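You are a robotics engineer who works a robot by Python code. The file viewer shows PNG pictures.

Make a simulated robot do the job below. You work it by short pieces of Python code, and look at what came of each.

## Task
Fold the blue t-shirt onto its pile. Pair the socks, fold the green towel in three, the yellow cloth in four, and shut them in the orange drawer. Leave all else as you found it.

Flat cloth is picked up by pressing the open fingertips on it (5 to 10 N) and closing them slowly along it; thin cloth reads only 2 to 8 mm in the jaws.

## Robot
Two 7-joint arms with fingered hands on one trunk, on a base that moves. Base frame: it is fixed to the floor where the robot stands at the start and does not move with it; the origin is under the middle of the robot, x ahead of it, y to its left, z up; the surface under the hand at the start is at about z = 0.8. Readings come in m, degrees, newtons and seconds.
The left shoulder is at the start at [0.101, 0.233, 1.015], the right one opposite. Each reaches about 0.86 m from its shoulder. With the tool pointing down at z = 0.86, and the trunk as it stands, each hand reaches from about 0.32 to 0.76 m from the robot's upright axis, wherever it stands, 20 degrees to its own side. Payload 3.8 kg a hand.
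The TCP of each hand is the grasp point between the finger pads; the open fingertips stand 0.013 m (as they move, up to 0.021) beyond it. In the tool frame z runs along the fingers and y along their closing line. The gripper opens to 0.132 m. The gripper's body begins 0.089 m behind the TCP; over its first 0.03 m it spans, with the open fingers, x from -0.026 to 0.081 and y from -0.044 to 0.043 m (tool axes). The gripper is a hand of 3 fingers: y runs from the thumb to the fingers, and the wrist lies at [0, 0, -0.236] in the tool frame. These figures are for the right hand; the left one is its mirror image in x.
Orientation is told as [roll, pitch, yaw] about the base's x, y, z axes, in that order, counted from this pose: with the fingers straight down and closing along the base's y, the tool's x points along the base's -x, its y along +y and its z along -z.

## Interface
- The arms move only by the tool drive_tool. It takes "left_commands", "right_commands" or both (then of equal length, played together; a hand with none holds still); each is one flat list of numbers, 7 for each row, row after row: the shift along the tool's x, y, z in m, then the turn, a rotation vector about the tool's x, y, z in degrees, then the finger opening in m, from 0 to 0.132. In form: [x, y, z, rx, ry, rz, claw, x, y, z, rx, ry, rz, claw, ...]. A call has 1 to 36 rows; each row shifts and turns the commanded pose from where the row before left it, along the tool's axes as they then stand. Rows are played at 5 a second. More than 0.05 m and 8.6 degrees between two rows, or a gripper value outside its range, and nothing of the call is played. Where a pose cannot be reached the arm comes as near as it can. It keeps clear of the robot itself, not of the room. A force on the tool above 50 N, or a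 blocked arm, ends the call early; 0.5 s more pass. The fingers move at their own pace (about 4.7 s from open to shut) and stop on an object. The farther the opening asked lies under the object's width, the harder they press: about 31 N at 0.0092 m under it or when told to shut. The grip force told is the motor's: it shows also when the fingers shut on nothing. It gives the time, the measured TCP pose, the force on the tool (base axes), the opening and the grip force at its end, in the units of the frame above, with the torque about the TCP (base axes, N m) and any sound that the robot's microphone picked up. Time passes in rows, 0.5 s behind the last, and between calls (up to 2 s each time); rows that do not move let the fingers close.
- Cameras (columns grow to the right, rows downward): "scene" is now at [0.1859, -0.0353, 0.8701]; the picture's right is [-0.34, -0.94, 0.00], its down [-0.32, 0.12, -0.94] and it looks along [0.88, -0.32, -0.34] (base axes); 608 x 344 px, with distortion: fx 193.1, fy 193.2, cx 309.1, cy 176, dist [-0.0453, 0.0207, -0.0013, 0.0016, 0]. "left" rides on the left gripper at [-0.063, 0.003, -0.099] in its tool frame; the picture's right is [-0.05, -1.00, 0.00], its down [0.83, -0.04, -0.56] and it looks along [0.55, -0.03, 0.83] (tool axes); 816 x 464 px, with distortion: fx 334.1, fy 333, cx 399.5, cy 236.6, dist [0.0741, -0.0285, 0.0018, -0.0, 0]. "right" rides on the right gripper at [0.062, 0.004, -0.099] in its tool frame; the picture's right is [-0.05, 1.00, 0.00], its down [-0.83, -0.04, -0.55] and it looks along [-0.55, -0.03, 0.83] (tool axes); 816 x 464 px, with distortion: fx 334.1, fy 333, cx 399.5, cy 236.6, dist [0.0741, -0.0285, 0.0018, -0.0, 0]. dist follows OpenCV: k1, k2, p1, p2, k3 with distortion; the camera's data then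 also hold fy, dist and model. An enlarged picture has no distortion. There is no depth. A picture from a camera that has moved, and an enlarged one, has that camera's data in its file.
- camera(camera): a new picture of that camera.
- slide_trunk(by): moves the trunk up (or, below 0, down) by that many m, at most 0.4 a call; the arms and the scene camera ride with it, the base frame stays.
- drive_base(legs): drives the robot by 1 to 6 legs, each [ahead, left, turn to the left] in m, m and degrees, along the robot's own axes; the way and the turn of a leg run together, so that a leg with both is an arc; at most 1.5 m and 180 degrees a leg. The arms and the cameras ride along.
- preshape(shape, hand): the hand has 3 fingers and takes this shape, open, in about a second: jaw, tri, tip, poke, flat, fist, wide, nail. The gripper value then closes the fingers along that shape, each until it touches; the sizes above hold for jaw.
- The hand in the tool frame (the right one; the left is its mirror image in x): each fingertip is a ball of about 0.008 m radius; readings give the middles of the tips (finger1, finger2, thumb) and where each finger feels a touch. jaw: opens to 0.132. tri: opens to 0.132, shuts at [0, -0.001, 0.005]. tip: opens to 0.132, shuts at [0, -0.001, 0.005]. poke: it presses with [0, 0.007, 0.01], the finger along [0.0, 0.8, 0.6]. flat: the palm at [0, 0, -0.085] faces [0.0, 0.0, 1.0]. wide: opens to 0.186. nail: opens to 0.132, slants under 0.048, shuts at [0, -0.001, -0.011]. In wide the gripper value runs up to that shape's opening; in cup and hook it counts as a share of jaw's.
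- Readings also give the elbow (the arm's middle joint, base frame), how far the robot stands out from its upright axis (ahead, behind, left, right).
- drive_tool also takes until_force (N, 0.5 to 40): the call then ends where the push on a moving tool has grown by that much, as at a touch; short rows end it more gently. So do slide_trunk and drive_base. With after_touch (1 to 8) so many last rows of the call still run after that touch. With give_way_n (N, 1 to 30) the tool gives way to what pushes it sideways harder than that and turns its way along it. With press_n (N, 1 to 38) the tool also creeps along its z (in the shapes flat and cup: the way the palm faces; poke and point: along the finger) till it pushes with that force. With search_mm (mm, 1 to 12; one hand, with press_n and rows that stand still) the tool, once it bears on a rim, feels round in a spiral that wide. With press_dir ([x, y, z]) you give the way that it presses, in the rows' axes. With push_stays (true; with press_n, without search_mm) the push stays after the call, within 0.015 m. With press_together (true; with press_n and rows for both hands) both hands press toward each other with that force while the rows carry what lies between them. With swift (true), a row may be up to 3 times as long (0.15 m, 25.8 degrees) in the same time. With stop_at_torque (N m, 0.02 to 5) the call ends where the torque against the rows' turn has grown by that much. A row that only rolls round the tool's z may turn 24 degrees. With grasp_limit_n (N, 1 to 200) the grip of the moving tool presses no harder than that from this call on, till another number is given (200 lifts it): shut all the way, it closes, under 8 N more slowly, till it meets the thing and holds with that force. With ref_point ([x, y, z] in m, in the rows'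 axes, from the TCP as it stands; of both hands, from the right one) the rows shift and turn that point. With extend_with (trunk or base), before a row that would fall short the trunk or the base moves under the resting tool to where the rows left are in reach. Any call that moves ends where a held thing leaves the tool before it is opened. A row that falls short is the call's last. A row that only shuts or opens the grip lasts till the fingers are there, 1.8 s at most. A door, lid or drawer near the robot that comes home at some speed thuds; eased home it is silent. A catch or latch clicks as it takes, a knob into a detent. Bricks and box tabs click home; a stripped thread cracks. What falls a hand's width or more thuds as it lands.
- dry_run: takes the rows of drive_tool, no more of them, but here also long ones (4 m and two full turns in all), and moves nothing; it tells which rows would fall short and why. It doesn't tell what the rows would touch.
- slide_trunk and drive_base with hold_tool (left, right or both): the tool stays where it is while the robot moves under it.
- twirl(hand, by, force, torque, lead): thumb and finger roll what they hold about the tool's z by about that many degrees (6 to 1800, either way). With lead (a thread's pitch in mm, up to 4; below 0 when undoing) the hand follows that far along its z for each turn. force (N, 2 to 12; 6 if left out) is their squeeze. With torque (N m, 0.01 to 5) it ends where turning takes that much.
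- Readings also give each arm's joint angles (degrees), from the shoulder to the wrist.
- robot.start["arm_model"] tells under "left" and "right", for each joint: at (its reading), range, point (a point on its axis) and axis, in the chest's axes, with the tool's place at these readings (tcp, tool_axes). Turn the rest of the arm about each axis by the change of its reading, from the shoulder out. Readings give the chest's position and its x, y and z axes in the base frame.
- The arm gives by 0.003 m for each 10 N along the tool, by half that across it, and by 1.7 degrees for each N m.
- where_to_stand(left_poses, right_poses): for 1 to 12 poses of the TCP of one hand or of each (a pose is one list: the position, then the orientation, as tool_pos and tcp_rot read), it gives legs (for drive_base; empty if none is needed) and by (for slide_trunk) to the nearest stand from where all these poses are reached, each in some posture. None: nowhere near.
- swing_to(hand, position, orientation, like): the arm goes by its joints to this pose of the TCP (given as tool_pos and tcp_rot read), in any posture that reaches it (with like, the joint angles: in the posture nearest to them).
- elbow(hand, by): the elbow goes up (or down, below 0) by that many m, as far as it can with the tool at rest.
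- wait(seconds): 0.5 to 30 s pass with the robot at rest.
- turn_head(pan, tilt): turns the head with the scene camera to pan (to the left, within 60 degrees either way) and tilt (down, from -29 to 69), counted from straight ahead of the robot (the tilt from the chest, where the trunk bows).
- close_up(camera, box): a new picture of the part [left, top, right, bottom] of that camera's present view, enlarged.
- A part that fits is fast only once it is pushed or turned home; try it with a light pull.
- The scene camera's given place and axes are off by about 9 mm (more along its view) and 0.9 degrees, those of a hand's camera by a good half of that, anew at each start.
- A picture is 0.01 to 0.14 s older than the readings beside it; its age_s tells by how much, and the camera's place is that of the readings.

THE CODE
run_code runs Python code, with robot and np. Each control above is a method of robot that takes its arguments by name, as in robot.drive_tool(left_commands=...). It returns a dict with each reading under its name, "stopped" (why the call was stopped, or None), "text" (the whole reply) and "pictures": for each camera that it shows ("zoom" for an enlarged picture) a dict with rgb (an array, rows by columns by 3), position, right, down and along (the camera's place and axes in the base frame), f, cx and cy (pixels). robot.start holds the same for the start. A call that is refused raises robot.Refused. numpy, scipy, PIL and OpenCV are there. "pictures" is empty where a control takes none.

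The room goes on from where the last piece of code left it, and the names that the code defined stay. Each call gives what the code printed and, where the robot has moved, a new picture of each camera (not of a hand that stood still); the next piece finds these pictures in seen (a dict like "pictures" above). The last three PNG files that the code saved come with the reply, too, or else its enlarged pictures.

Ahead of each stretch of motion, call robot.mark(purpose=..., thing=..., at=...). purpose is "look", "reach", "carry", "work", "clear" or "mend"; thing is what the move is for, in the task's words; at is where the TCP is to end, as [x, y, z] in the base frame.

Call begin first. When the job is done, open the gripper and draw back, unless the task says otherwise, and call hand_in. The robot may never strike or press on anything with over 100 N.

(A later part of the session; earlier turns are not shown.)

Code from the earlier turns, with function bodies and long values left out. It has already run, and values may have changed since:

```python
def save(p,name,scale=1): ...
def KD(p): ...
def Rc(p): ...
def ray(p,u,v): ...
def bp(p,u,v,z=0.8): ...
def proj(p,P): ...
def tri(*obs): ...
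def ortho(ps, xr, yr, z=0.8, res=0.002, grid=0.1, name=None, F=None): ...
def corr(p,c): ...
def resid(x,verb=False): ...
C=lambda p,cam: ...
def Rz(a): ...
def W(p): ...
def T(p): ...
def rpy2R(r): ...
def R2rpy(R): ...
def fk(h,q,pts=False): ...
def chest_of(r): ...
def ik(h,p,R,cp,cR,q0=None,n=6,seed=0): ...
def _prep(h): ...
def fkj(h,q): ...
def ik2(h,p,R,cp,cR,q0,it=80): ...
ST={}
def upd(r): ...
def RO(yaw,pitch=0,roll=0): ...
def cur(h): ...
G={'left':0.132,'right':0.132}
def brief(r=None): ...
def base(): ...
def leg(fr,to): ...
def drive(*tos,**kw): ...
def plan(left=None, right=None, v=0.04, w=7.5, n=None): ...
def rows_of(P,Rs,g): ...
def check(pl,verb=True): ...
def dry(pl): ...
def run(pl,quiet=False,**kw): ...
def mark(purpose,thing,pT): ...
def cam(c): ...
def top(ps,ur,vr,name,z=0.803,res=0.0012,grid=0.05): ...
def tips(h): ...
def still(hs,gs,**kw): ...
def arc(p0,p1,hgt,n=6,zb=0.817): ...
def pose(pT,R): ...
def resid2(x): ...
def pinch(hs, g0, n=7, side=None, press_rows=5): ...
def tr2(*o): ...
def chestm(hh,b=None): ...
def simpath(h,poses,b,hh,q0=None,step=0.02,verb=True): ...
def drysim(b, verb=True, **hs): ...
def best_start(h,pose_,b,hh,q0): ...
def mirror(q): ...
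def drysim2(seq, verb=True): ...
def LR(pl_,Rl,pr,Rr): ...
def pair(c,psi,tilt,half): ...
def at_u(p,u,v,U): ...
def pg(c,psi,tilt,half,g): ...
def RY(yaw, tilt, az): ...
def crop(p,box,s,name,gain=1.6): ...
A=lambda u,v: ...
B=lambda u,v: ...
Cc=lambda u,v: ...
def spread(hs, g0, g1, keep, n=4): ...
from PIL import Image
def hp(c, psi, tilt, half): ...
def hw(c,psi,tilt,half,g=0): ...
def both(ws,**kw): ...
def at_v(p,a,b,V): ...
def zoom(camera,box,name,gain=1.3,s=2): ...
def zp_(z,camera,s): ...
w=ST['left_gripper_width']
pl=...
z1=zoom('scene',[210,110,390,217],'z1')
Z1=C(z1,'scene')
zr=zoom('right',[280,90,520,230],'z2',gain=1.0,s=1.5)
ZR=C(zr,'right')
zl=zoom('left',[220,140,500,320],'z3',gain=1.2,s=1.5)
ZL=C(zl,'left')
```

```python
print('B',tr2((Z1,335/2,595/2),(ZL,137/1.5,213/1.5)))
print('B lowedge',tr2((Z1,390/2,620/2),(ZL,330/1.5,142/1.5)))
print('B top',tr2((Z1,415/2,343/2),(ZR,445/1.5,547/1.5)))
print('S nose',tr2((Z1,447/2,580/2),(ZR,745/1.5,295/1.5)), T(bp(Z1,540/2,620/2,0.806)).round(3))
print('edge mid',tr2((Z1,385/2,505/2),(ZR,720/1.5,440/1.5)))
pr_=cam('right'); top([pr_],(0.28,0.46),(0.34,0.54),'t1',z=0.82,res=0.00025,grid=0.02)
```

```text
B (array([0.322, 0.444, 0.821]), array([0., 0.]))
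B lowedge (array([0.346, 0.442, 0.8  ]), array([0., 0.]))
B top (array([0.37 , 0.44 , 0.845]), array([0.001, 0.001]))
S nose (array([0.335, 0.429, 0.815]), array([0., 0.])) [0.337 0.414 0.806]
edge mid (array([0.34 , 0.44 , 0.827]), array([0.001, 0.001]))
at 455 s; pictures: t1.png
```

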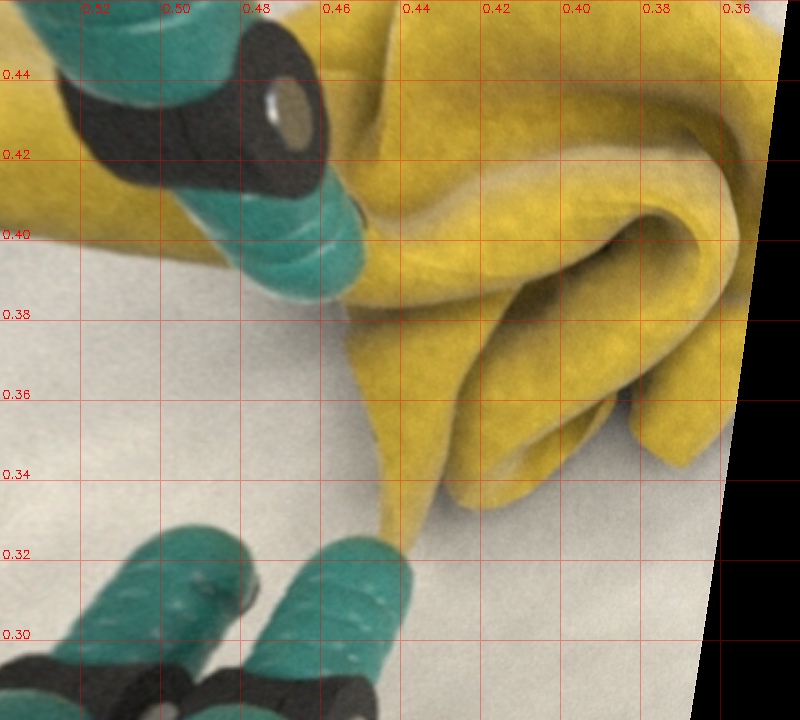

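```python
ok=False
for pit in (-12,-6,0):
    pl=plan(right=[((0.336,0.445,0.865),RO(0,pit),0.024),((0.341,0.448,0.828),RO(0,pit),0.024)],v=[0.03,0.012],w=8.4)
    check(pl); d=dry(pl)
    if 'every row' in d['text']: ok=True; break
if ok:
    run(pl); print(tips('right').round(3))
    z1=zoom('scene',[210,110,390,217],'z1')
```

```text
right rows 15 ik max err 0.0002 at 15 end q [110.  27. -75. 115.  74. -95.  21.]
DRY every row is in reach
right fingertips at the last pose, as now bent (base frame): [[0.429, 0.384, 0.819], [0.452, 0.379, 0.824], [0.429, 0.334, 0.823]]
  > right joints allow a turn about the tool's z of: [160.0, -190.0]
  left T [0.4005 0.5252 0.8723] rpy [  1.2  27.8 102.1] F [0.2, -0.4, 0.5] w 0.0075 gf 31.0 q [104  87 -78 128 -77  53  74]
  right T [0.3406 0.4482 0.8282] rpy [ -0.  -11.8  -0.1] F [0.0, 1.4, 0.2] w 0.0229 gf 0.2 q [111  27 -75 115  75 -95  21]
[[0.33  0.468 0.821]
 [0.353 0.468 0.826]
 [0.341 0.427 0.824]]
at 459 s; pictures: scene, right, z1.png
```

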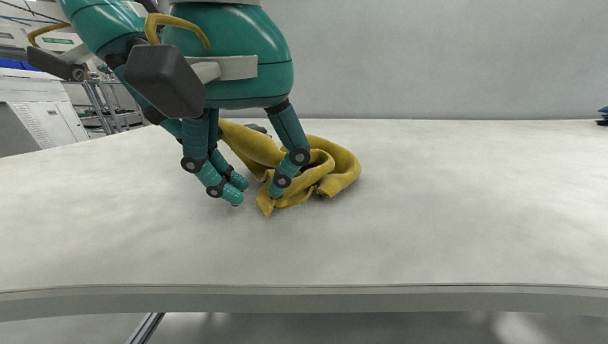

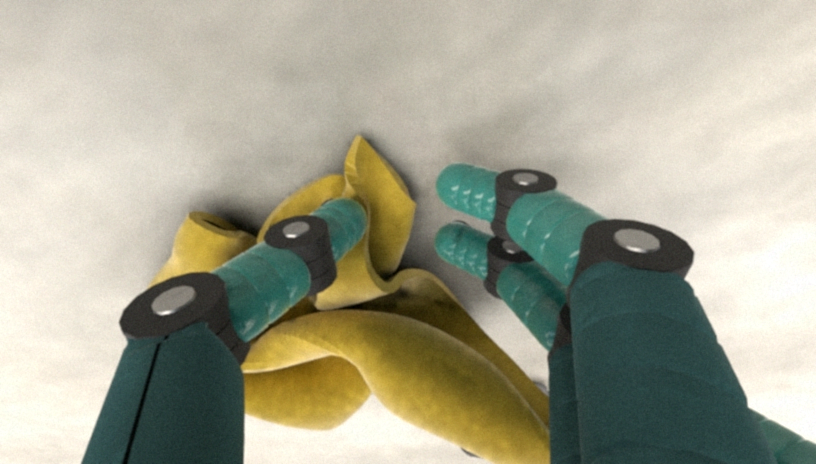

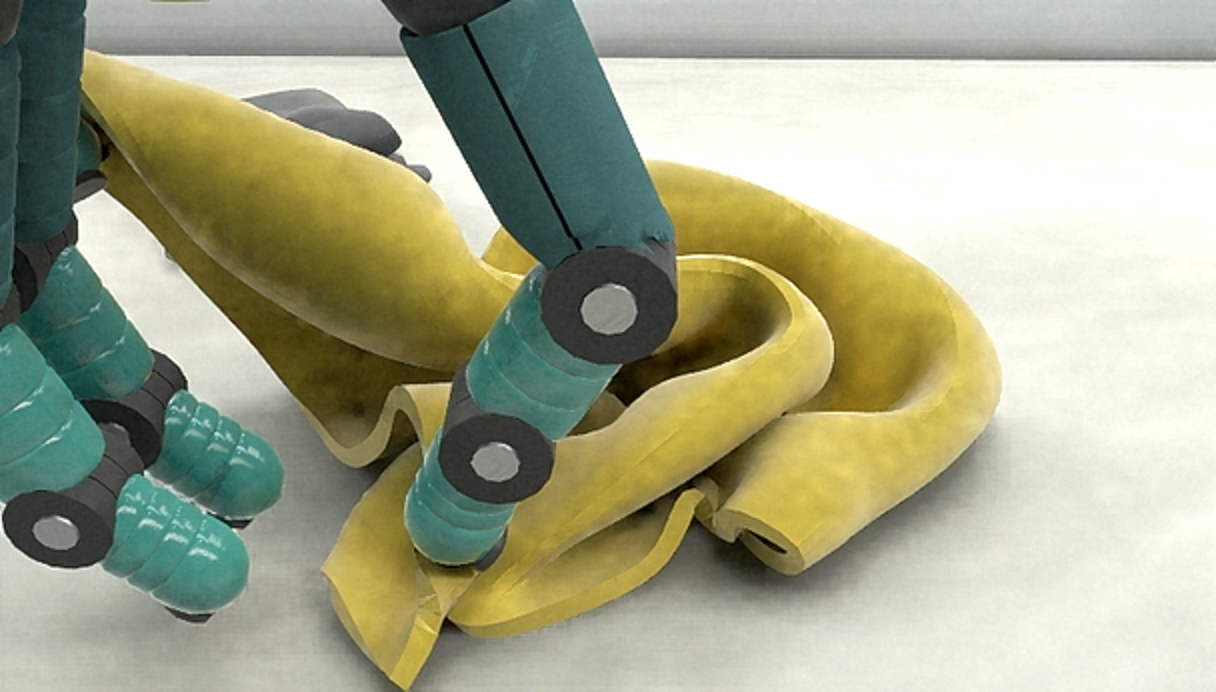

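```python
Z1=C(z1,'scene')
zr=zoom('right',[240,115,540,315],'z2',gain=1.05,s=1.5); ZR=C(zr,'right')
pr_=cam('right')
print('B',tr2((Z1,403/2,688/2),(pr_,360,135)),'left bend',tr2((Z1,325/2,570/2),(pr_,414,203)),'loop',tr2((Z1,400/2,388/2),(pr_,392,288)))
print(ST.get('right_touch'),ST['right_force'])
```

```text
B (array([0.318, 0.436, 0.804]), array([0.001, 0.001])) left bend (array([0.345, 0.454, 0.809]), array([0.001, 0.001])) loop (array([0.37 , 0.443, 0.834]), array([0.002, 0.002]))
[None, None, [0.0024, -0.0365, 0.0144]] [0.0, 1.4, 0.2]
at 459 s; pictures: z2.png
```

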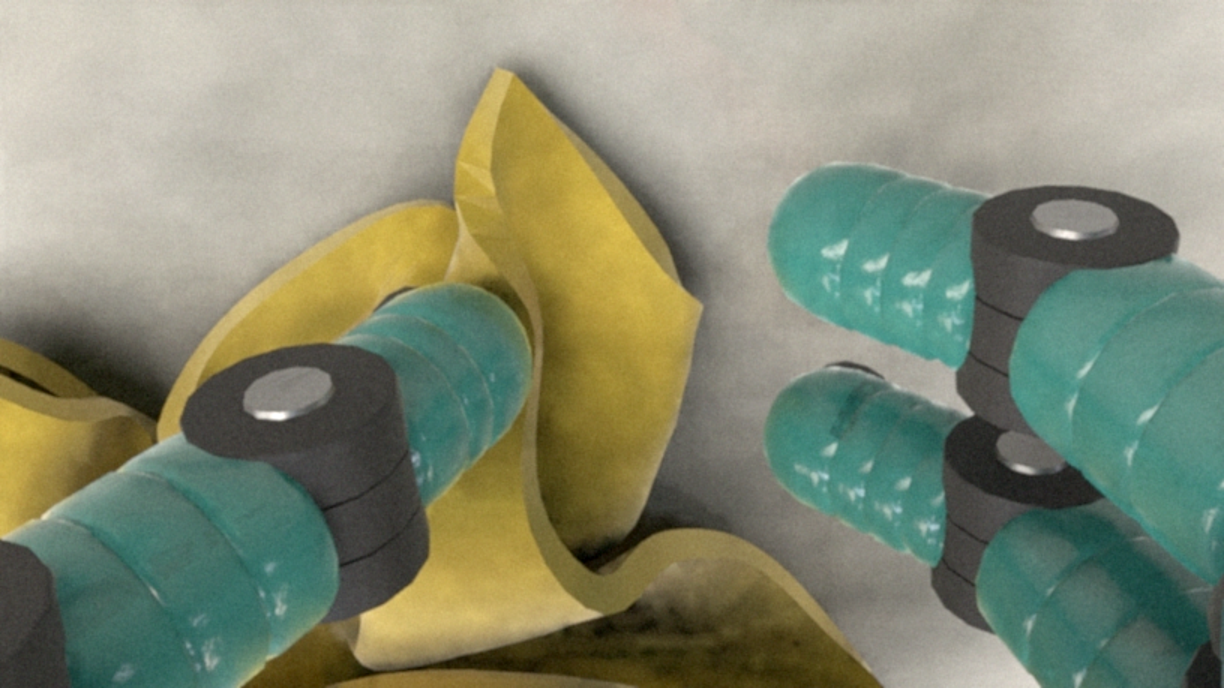

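```python
pl=plan(right=[((0.341,0.448,0.8225),RO(0,-7,-8),0.024)],v=0.005,w=3)
check(pl); run(pl,quiet=True)
r=pinch(['right'],0.024,n=5,side={'right':-0.7},press_rows=3)
print(tips('right').round(3))
z1=zoom('scene',[210,120,390,227],'z1')
```

```text
right rows 4 ik max err 0.0000 at 4 end q [112.  22. -76. 106.  82. -99.  18.]
pressed [('right', array([0.3417, 0.4478, 0.8208]), [0.3, 1.0, 4.4])] None
  > right joints allow a turn about the tool's z of: [160.0, -190.0]
  left T [0.4003 0.5254 0.8723] rpy [  1.1  27.8 102.1] F [0.1, -0.7, 0.5] w 0.0075 gf 30.8 q [104  87 -78 128 -77  53  73]
  right T [0.3428 0.4382 0.8137] rpy [-7.8 -7.2  0. ] F [0.5, 3.0, 5.0] w 0.0009 gf 30.9 q [111  24 -77 108  80 -98  18]
[[0.331 0.44  0.81 ]
 [0.355 0.438 0.815]
 [0.343 0.44  0.815]]
at 463 s; pictures: scene, right, z1.png
```

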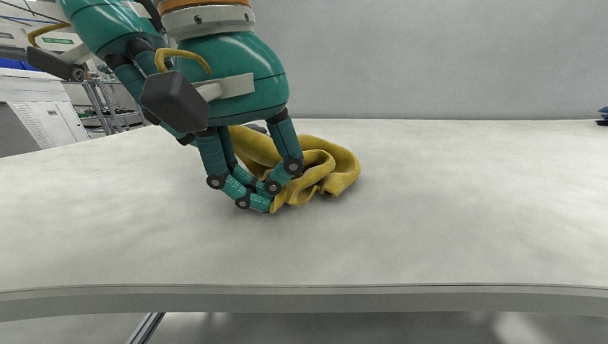

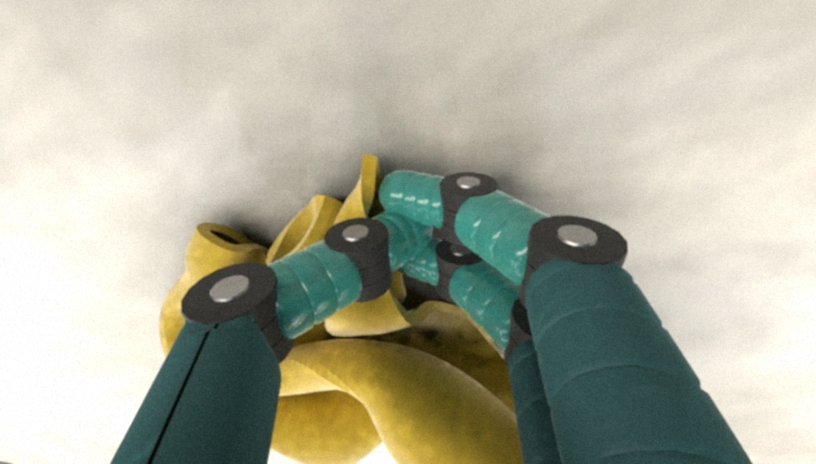

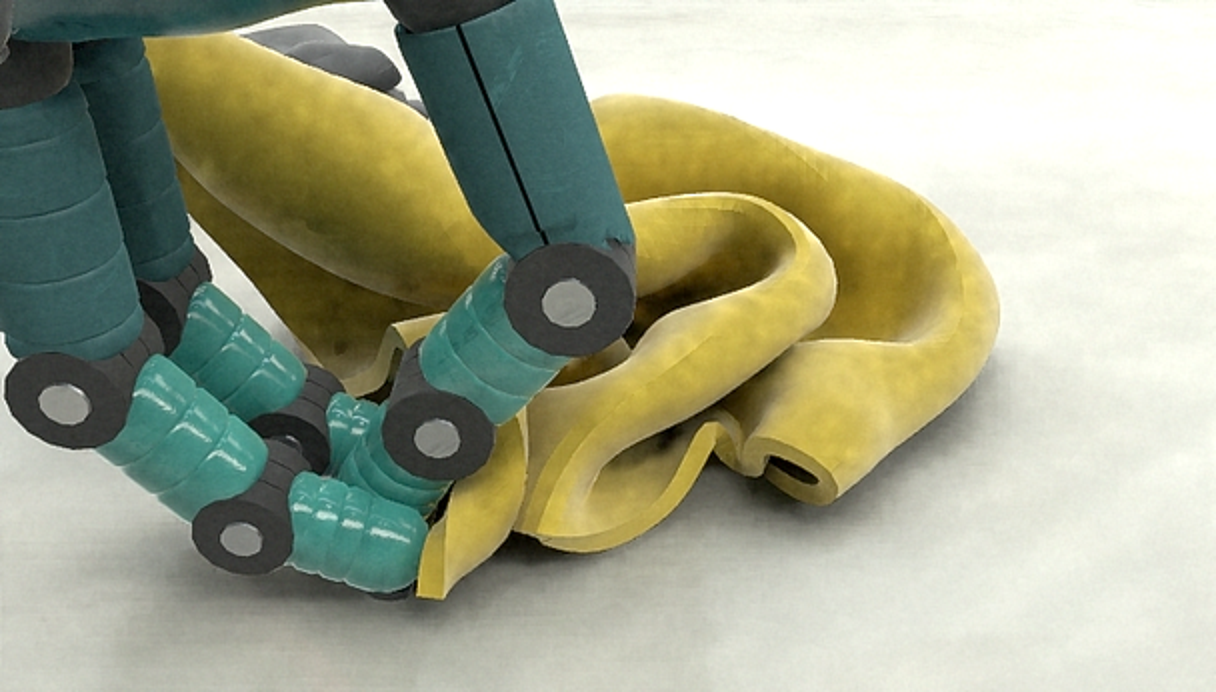

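```python
mark('mend','yellow cloth',(0.33,0.42,0.89))
pl=plan(left=[((0.40,0.527,0.876),None,0),((0.405,0.54,0.93),RY(102,26,-80),0),((0.41,0.55,1.0),RY(100,22,-80),0)],
        right=[((0.341,0.445,0.835),RO(0,-8,-5),0.016),((0.335,0.425,0.875),RO(0,-10,0),0.03),((0.335,0.41,0.895),RO(0,-10,0),0.035)],v=[0.008,0.02,0.02],w=5)
check(pl); d=dry(pl)
if 'every row' in d['text']:
    run(pl)
    z1=zoom('scene',[170,70,410,227],'z1')
```

```text
left rows 10 ik max err 0.0000 at 3 end q [119.  88. -70. 120. -62.  75.  70.]
right rows 10 ik max err 0.0001 at 7 end q [114.  34. -67. 121.  86. -99.  20.]
DRY every row is in reach
left fingertips at the last pose, as now bent (base frame): [[0.519, 0.453, 0.993], [0.515, 0.431, 1.001], [0.53, 0.442, 0.999]]
right fingertips at the last pose, as now bent (base frame): [[0.408, 0.328, 0.89], [0.431, 0.321, 0.895], [0.419, 0.325, 0.895]]
  > left joints allow a turn about the tool's z of: [250.0, -100.0]
  > right joints allow a turn about the tool's z of: [150.0, -190.0]
  left T [0.4102 0.5505 1.0002] rpy [  0.1  22.2 100.2] F [0.4, -0.4, 0.1] w 0.0075 gf 31.2 q [118  89 -70 120 -62  75  70]
  right T [0.3345 0.4099 0.8937] rpy [ -0.3 -10.1   0.2] F [0.1, 1.4, -0.1] w 0.0337 gf 0.0 q [ 114   34  -67  121   85 -100   20]
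at 466 s; pictures: scene, right, left, z1.png
```

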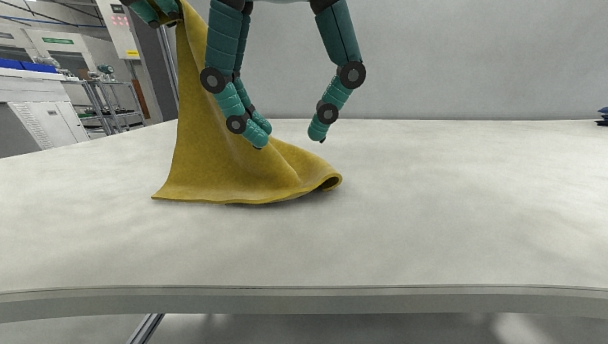

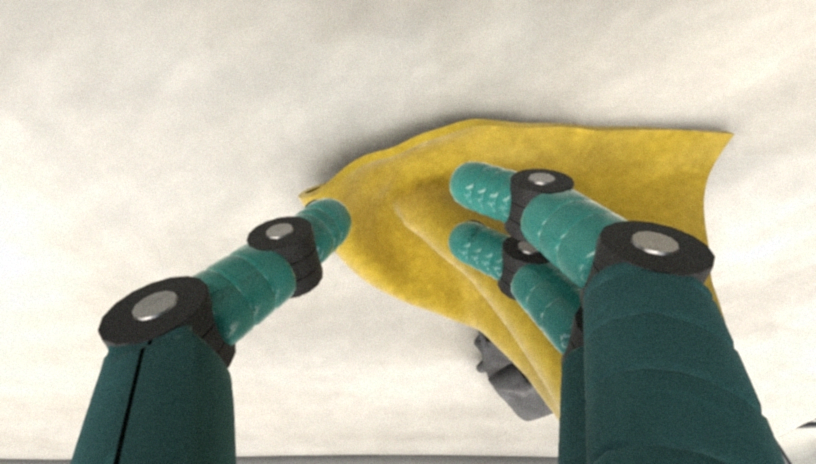

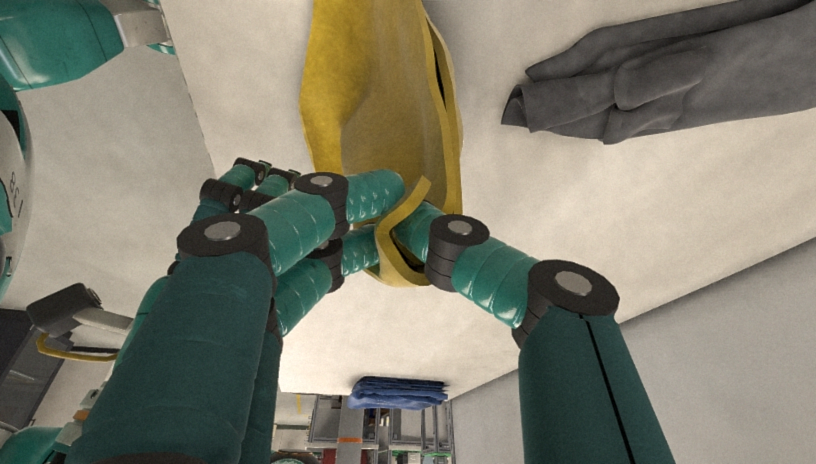

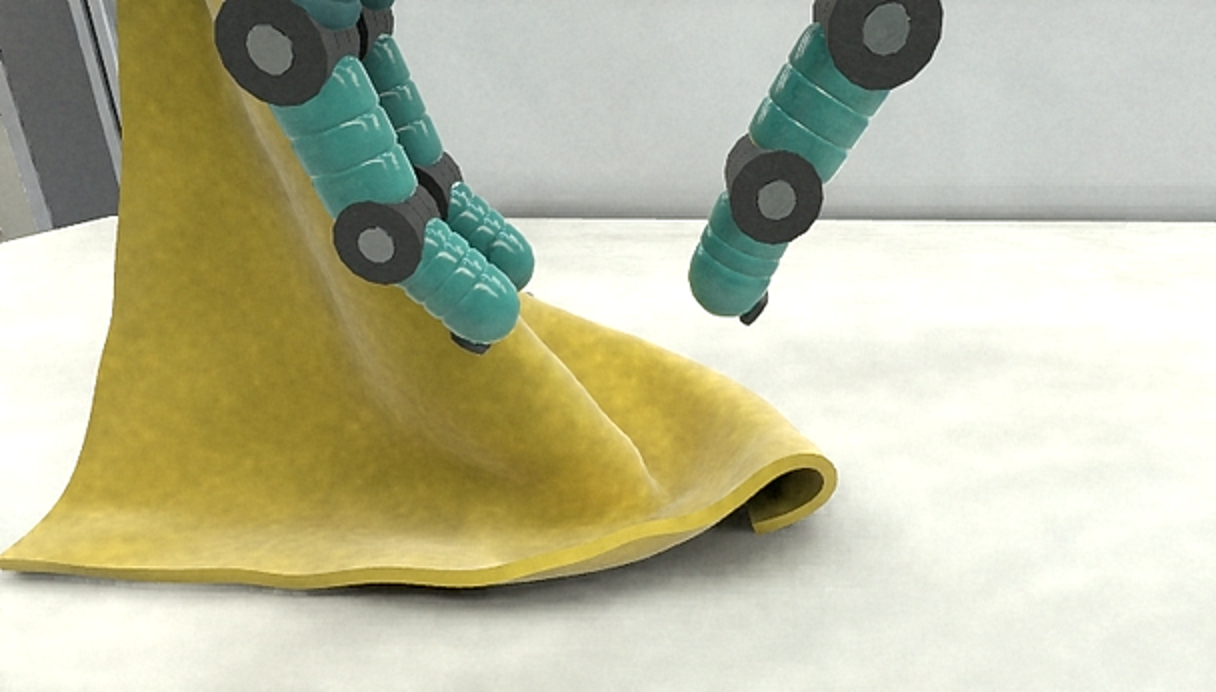

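```python
ps=cam('scene'); pr_=cam('right'); pl_=cam('left')
print('N',tr2((ps,152,197),(pr_,733,133)),'hem',[T(bp(pr_,a,b,0.808)).round(3) for a,b in((733,133),(660,128),(560,125),(478,120),(400,143))])
print('Zcurl',tr2((ps,342,178),(pr_,300,195)))
print('NA hem',[T(bp(pr_,a,b,0.808)).round(3) for a,b in((718,155),(707,185))])
print('sock end',T(bp(pl_,500,122,0.81)).round(3),T(bp(pl_,527,70,0.81)).round(3),'far sheet',T(bp(pl_,462,180,0.81)).round(3),T(bp(pl_,445,50,0.81)).round(3))
pl=plan(left=[((0.46,0.555,0.99),RY(100,22,-80),0),((0.495,0.56,0.975),RY(100,22,-80),0),((0.495,0.56,0.975),RY(100,22,-80),0)],
        right=[((0.345,0.50,0.89),RO(45,-8),0.038),((0.372,0.572,0.86),RO(90,-5),0.038),((0.38,0.574,0.828),RO(90,-5),0.038)],v=[0.03,0.03,0.012],w=8.4)
check(pl); d=dry(pl)
```

```text
N (array([0.353, 0.582, 0.808]), array([0.001, 0.001])) hem [array([0.353, 0.583, 0.808]), array([0.348, 0.545, 0.808]), array([0.343, 0.494, 0.808]), array([0.337, 0.451, 0.808]), array([0.348, 0.409, 0.808])]
Zcurl (array([0.367, 0.352, 0.827]), array([0., 0.]))
NA hem [array([0.366, 0.583, 0.808]), array([0.386, 0.589, 0.808])]
sock end [0.52  0.476 0.81 ] [0.518 0.524 0.81 ] far sheet [0.516 0.398 0.81 ] [0.45  0.524 0.81 ]
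left rows 15 ik max err 0.0002 at 1 end q [115.  80. -73. 102. -65.  76.  59.]
right rows 15 ik max err 0.0002 at 15 end q [117.   7. -76.  77.  83. -89. -86.]
DRY every row is in reach
left fingertips at the last pose, as now bent (base frame): [[0.604, 0.443, 0.967], [0.6, 0.421, 0.976], [0.615, 0.432, 0.974]]
right fingertips at the last pose, as now bent (base frame): [[0.474, 0.466, 0.821], [0.48, 0.49, 0.821], [0.526, 0.467, 0.826]]
at 466 s; pictures: scene
```

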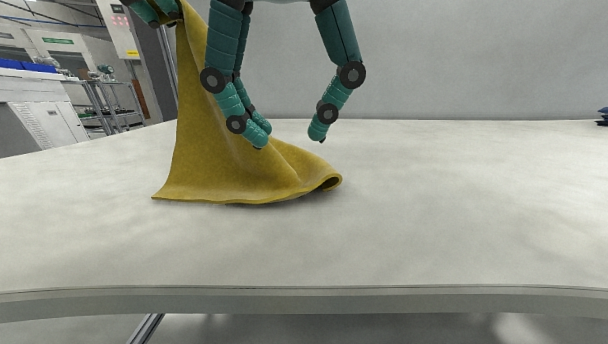

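```python
mark('reach','yellow cloth',(0.376,0.554,0.82))
pl=plan(left=[((0.455,0.555,0.99),RY(100,22,-80),0),((0.49,0.56,0.972),RY(100,22,-80),0)],
        right=[((0.345,0.49,0.885),RO(42,-8),0.038),((0.372,0.553,0.853),RO(84,-5),0.038)],v=[0.03,0.03],w=8.4)
check(pl); run(pl)
ps=cam('scene'); pr_=cam('right')
top([pr_],(0.30,0.46),(0.46,0.64),'t1',z=0.808,res=0.00025,grid=0.02)
```

```text
left rows 11 ik max err 0.0003 at 1 end q [115.  80. -73. 103. -65.  75.  60.]
right rows 11 ik max err 0.0000 at 11 end q [118.  11. -74.  84.  84. -92. -77.]
  > left joints allow a turn about the tool's z of: [230.0, -120.0]
  > right joints allow a turn about the tool's z of: [250.0, -90.0]
  left T [0.4903 0.5595 0.9714] rpy [  0.1  22.2 100.2] F [0.5, -0.6, 0.5] w 0.0075 gf 30.8 q [114  80 -72 103 -65  76  60]
  right T [0.3732 0.5535 0.8522] rpy [-5.1 -0.3 84.1] F [-0.1, -1.6, -0.4] w 0.0368 gf 0.1 q [118  11 -73  84  84 -92 -77]
at 469 s; pictures: scene, right, left, t1.png
```

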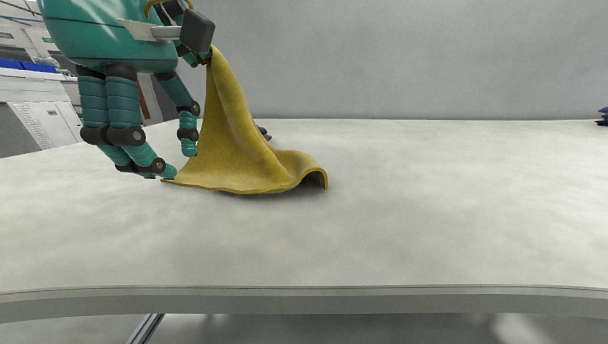

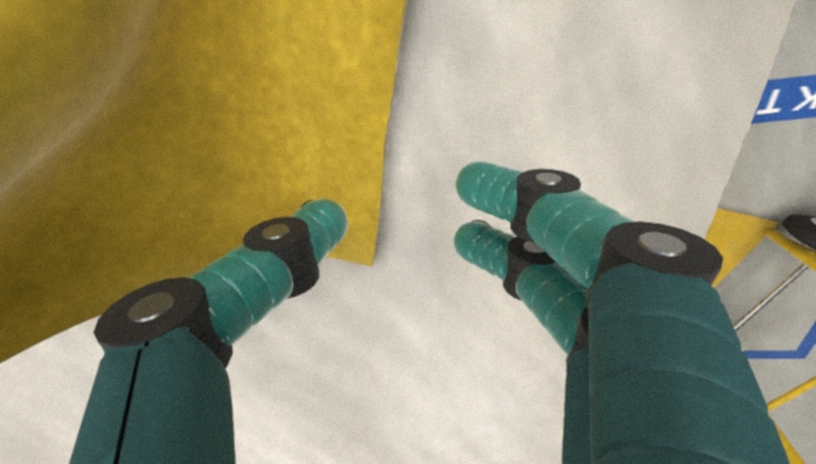

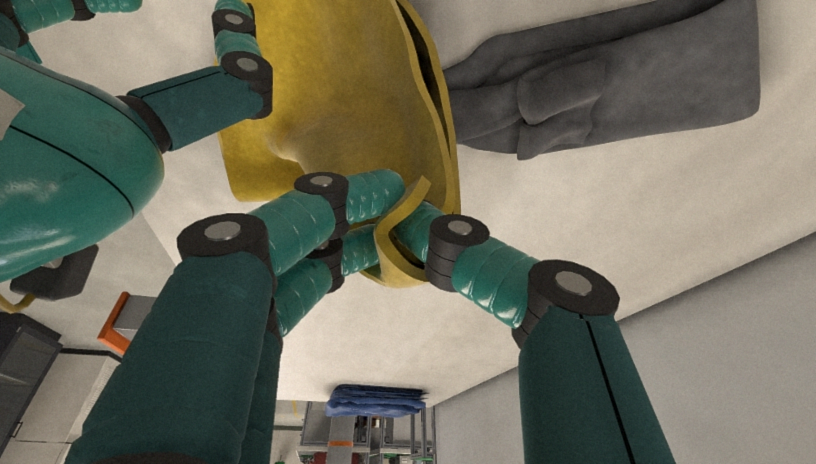

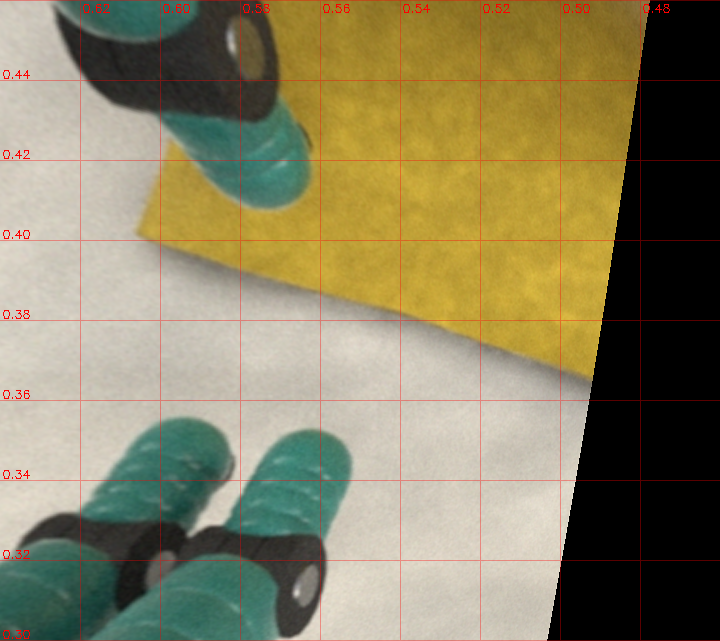

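```python
pl=plan(left=[((0.497,0.56,0.962),RY(100,28,-120),0),((0.498,0.56,0.96),RY(100,28,-120),0)],
        right=[((0.405,0.568,0.848),RY(74,7,-17),0.038),((0.417,0.571,0.831),RY(73,7,-17),0.038)],v=[0.015,0.008],w=6)
check(pl); d=dry(pl)
if 'every row' in d['text']:
    run(pl); print(tips('right').round(3))
    pr_=cam('right'); top([pr_],(0.34,0.50),(0.48,0.66),'t1',z=0.808,res=0.00025,grid=0.02)
```

```text
left rows 6 ik max err 0.0000 at 3 end q [113.  70. -73.  83. -53.  90.  50.]
right rows 6 ik max err 0.0002 at 4 end q [118.   6. -75.  69.  81. -91. -75.]
DRY every row is in reach
left fingertips at the last pose, as now bent (base frame): [[0.605, 0.444, 0.955], [0.602, 0.421, 0.964], [0.617, 0.432, 0.958]]
right fingertips at the last pose, as now bent (base frame): [[0.506, 0.464, 0.823], [0.518, 0.485, 0.823], [0.559, 0.447, 0.831]]
  > left joints allow a turn about the tool's z of: [230.0, -130.0]
  > right joints allow a turn about the tool's z of: [250.0, -90.0]
  left T [0.4979 0.5603 0.9601] rpy [ 18.7  21.  103.4] F [0.4, -0.3, 0.7] w 0.0074 gf 30.8 q [114  70 -75  83 -53  90  50]
  right T [0.4163 0.5708 0.8316] rpy [-6.7  0.1 72.9] F [-0.6, -1.3, -0.3] w 0.0369 gf 0.1 q [119   6 -76  69  82 -90 -75]
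[[0.387 0.567 0.823]
 [0.394 0.59  0.823]
 [0.443 0.562 0.831]]
at 470 s; pictures: scene, right, left, t1.png
```

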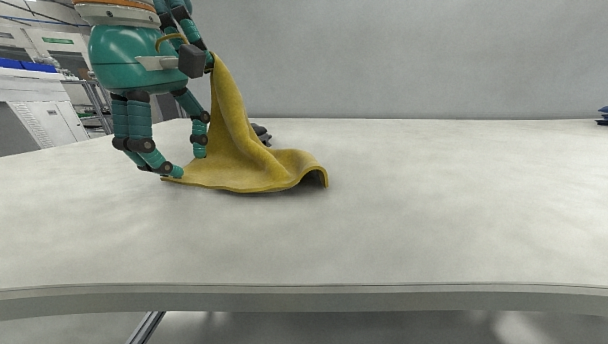

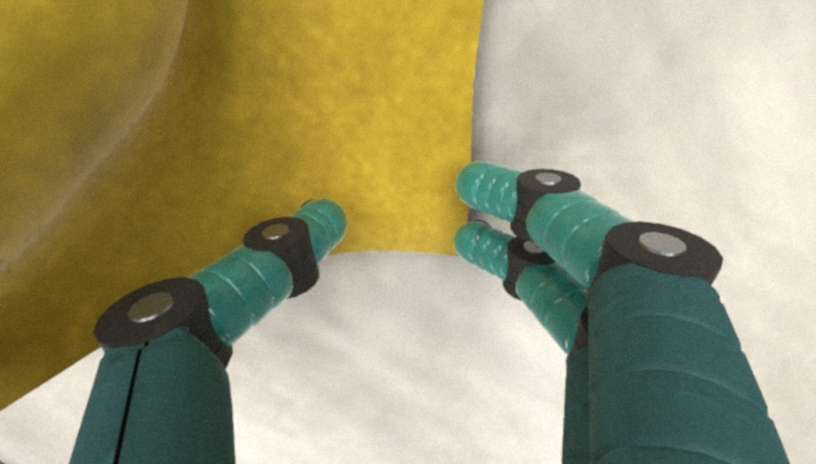

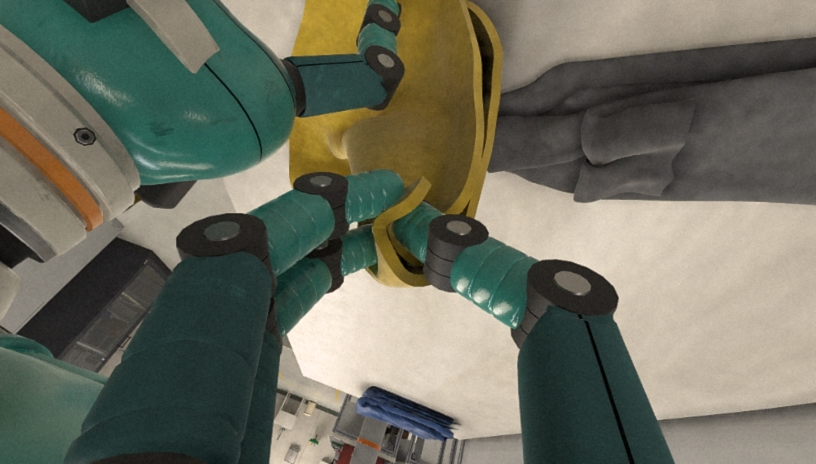

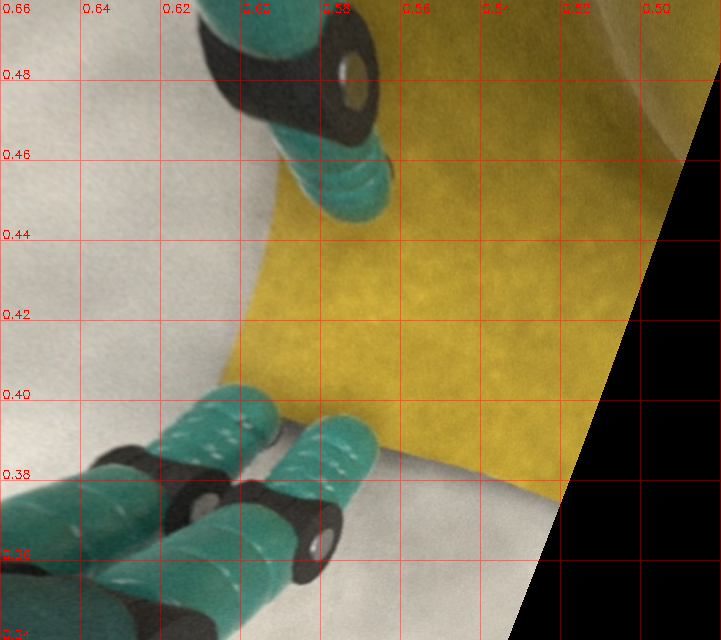

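```python
pl=plan(right=[((0.4175,0.570,0.823),RY(73,3,-17),0.038)],v=0.006,w=3); run(pl,quiet=True)
r=pinch(['right'],0.038,n=7,side={'right':-0.5},press_rows=5)
print(tips('right').round(3))
```

```text
pressed [('right', array([0.4173, 0.5701, 0.8198]), [-0.5, -1.6, 6.4])] None
  > right joints allow a turn about the tool's z of: [270.0, -90.0]
  left T [0.4974 0.5601 0.9605] rpy [ 18.6  21.  103.4] F [0.5, -0.6, 0.7] w 0.0074 gf 31.6 q [114  70 -75  83 -53  90  50]
  right T [0.4261 0.5682 0.8181] rpy [-3.1 -0.5 73. ] F [-1.3, -0.1, 7.5] w 0.0096 gf 30.7 q [117   6 -75  66  83 -89 -80]
[[0.415 0.559 0.815]
 [0.423 0.582 0.815]
 [0.43  0.566 0.819]]
at 475 s; pictures: scene, right
```

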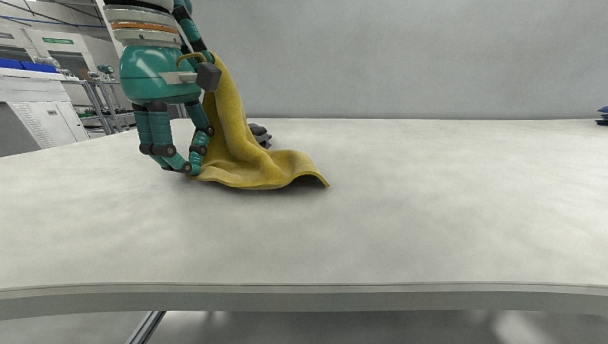

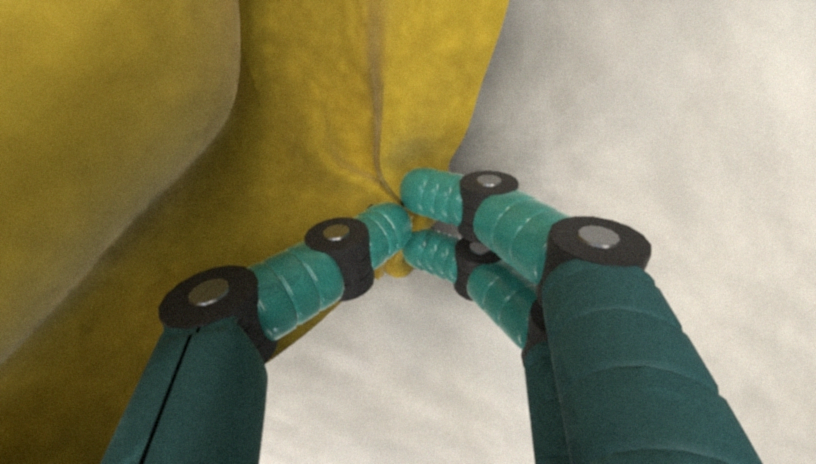

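```python
mark('work','yellow cloth',(0.45,0.39,1.10))
pl=plan(left=[((0.50,0.565,0.975),RY(100,27,-118),0),((0.50,0.58,1.02),RY(98,22,-110),0),((0.485,0.585,1.065),RY(94,12,-100),0),((0.46,0.585,1.10),RO(90),0)],
        right=[((0.42,0.56,0.85),RY(73,3,-17),0),((0.405,0.51,0.92),RY(76,10,60),0),((0.405,0.44,1.01),RY(82,20,80),0),((0.45,0.39,1.10),RY(90,25,90),0)],v=[0.012,0.025,0.03,0.03],w=6)
check(pl); d=dry(pl)
if 'every row' in d['text']:
    run(pl)
    ps=cam('scene'); Image.fromarray(ps['rgb']).resize((1216,688)).save('s.png')
```

```text
left rows 15 ik max err 0.0002 at 6 end q [136.  71. -74.  92. -65. 109.  56.]
right rows 15 ik max err 0.0002 at 3 end q [ 119.   47.  -45.   90.  107.  -98. -103.]
DRY every row is in reach
left fingertips at the last pose, as now bent (base frame): [[0.578, 0.478, 1.097], [0.57, 0.456, 1.096], [0.587, 0.464, 1.099]]
right fingertips at the last pose, as now bent (base frame): [[0.518, 0.27, 1.09], [0.524, 0.291, 1.1], [0.533, 0.276, 1.097]]
STOPPED: stopped in row 13 (right hand): the held thing left the tool; the commanded pose is now the measured one
  > left joints allow a turn about the tool's z of: [230.0, -120.0]
  > right joints allow a turn about the tool's z of: [270.0, -80.0]
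  > stopped in row 13 (right hand): the held thing left the tool; the commanded pose is now the measured one
  left T [0.4769 0.586  1.0794] rpy [ 2.1  7.1 92.4] F [0.6, -0.6, 0.5] w 0.0075 gf 30.9 q [131  73 -74  89 -63 103  54]
  right T [0.4151 0.4183 1.0426] rpy [ -0.5 -21.8  85. ] F [0.4, -1.8, -0.8] w 0.0 gf 8.2 q [116  45 -48 103 101 -93 -89]
at 479 s; pictures: scene, right, left, s.png
```

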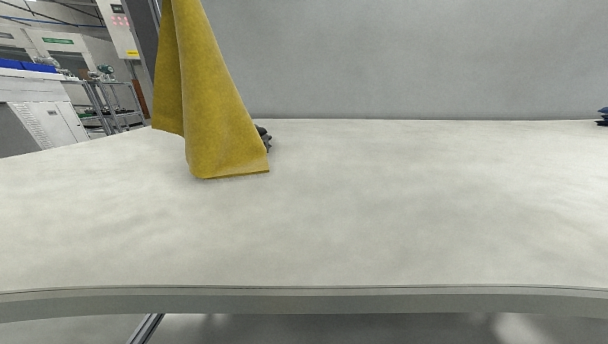

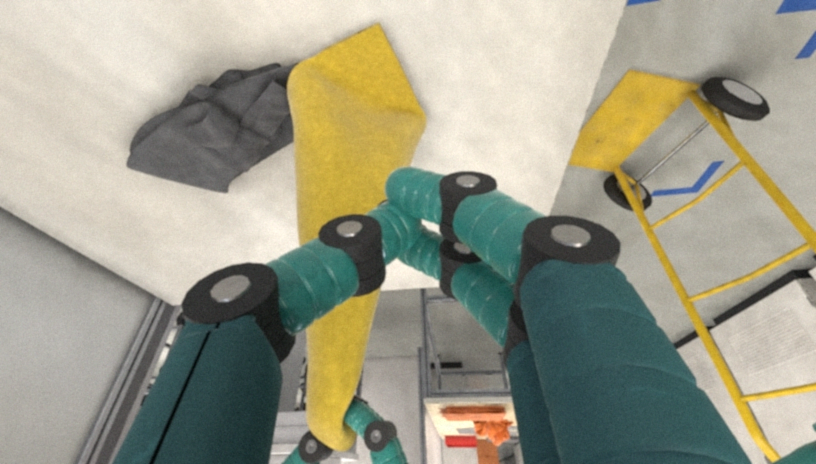

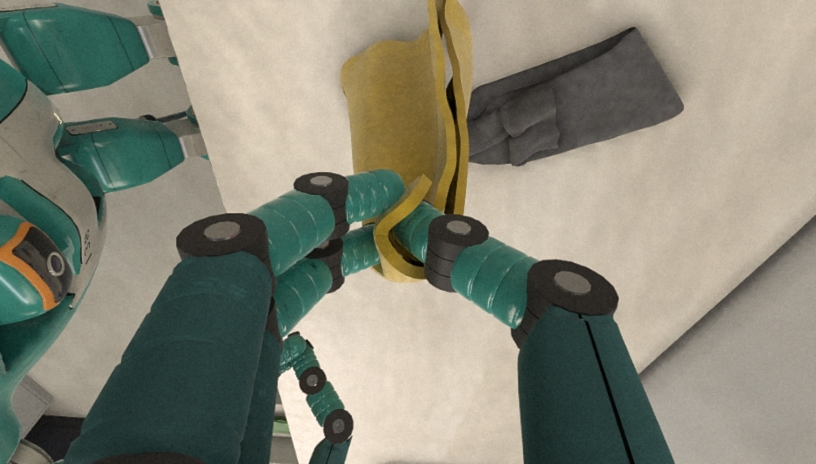

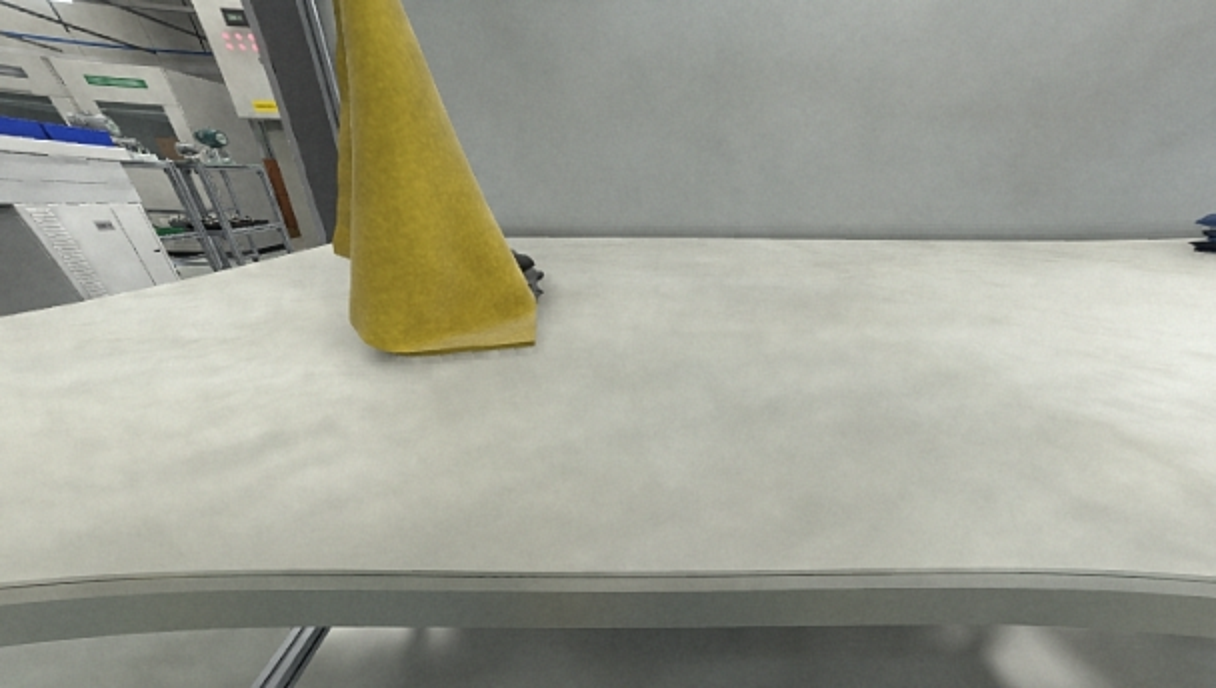

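```python
z1=zoom('scene',[110,0,330,200],'z1',s=1.8); z2=zoom('left',[300,0,560,300],'z2',gain=1.2,s=1.5); z3=zoom('right',[220,0,500,464],'z3',gain=1.0,s=1.5)
print(cur('left'),G)
```

```text
(array([0.5973, 0.4627, 1.0794]), array([[-0.1842, -0.9811, -0.0589],
       [-0.9751,  0.19  , -0.1146],
       [ 0.1236,  0.0364, -0.9917]])) {'left': 0.0, 'right': 0.0}
at 481 s; pictures: z1.png, z2.png, z3.png
```

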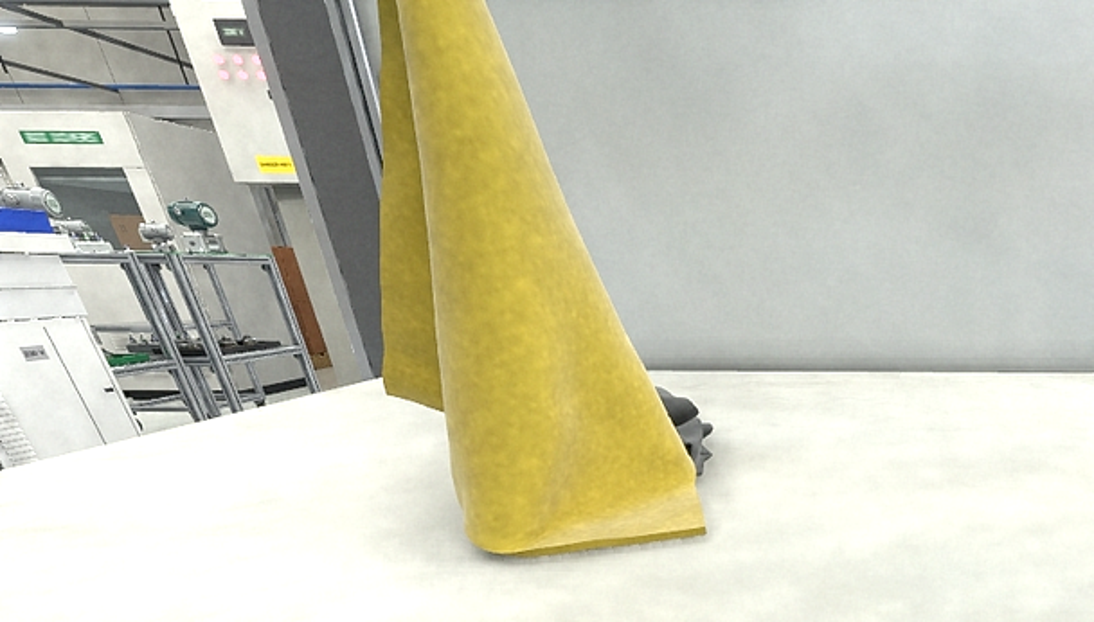

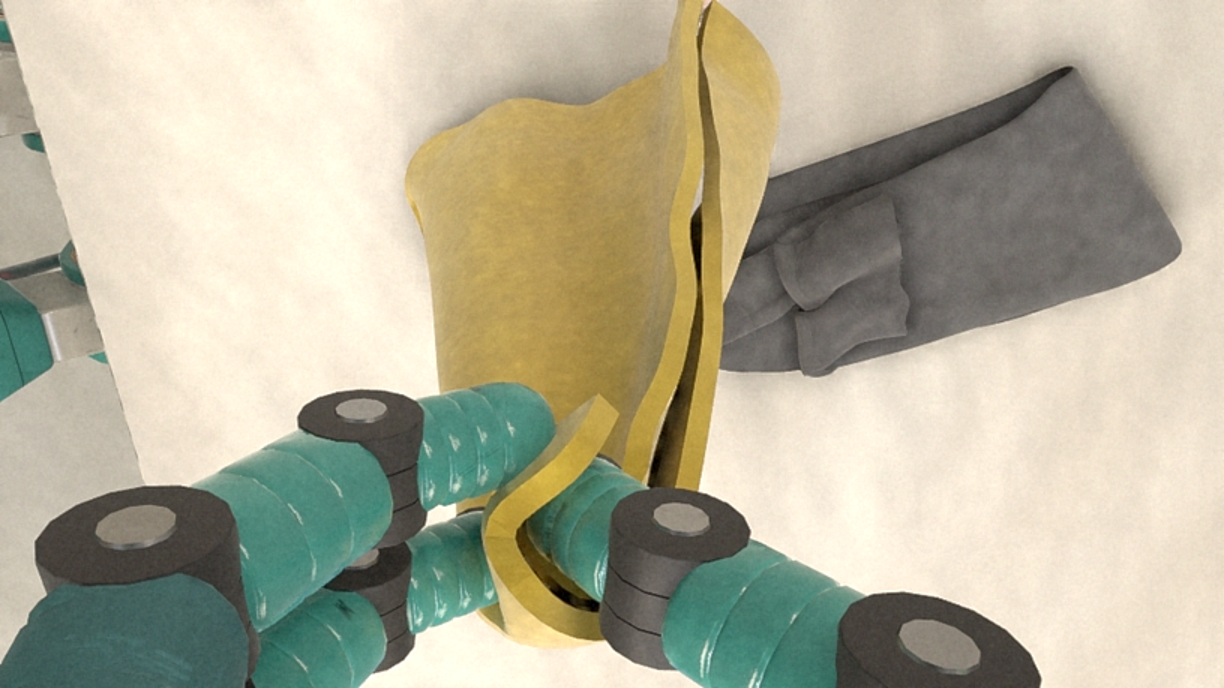

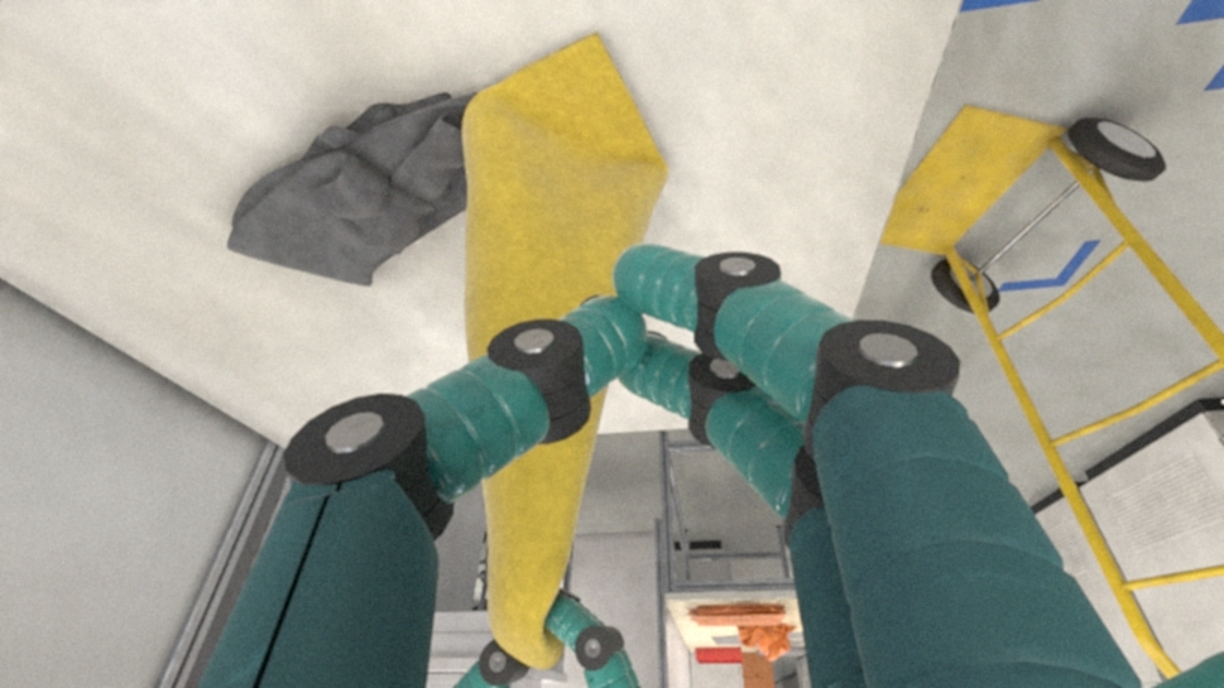

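```python
mark('mend','yellow cloth',(0.52,0.22,1.18))
r=upd(robot.slide_trunk(by=0.09)); brief(r); print(ST['chest position'],ST['trunk travel left (down, up)'])
pl=plan(left=[((0.46,0.55,1.185),RO(0,-8),0),((0.46,0.52,1.185),RO(-90,-8),0)],
        right=[((0.42,0.33,1.06),RY(88,32,90),0.03),((0.44,0.30,1.0),RY(90,40,90),0.04)],v=0.03,w=7)
check(pl); d=dry(pl)
```

```text
left T [0.4786 0.5854 1.1654] rpy [ 2.3  7.2 92.3] F [0.5, -0.3, 0.5] w 0.0075 gf 31.2 q [106  60 -60  77 -72 109  49]
  right T [0.4174 0.4183 1.1295] rpy [ -0.3 -21.9  84.8] F [0.1, -2.1, -0.4] w 0.0 gf 2.9 q [  94   34  -40   93   92 -100  -97]
[0.0523, 0.3854, 1.1723] [-0.468, 0.013]
left rows 27 ik max err 0.0003 at 9 end q [ 107.   52.  -52.   88.  -84.  113. -117.]
right rows 27 ik max err 0.0002 at 1 end q [  60.   48.  -28.  101.   95.  -84. -127.]
DRY every row is in reach
left fingertips at the last pose, as now bent (base frame): [[0.568, 0.389, 1.187], [0.576, 0.412, 1.186], [0.559, 0.404, 1.187]]
right fingertips at the last pose, as now bent (base frame): [[0.49, 0.188, 0.992], [0.495, 0.205, 1.007], [0.501, 0.193, 1.002]]
at 483 s; pictures: scene, right, left
```

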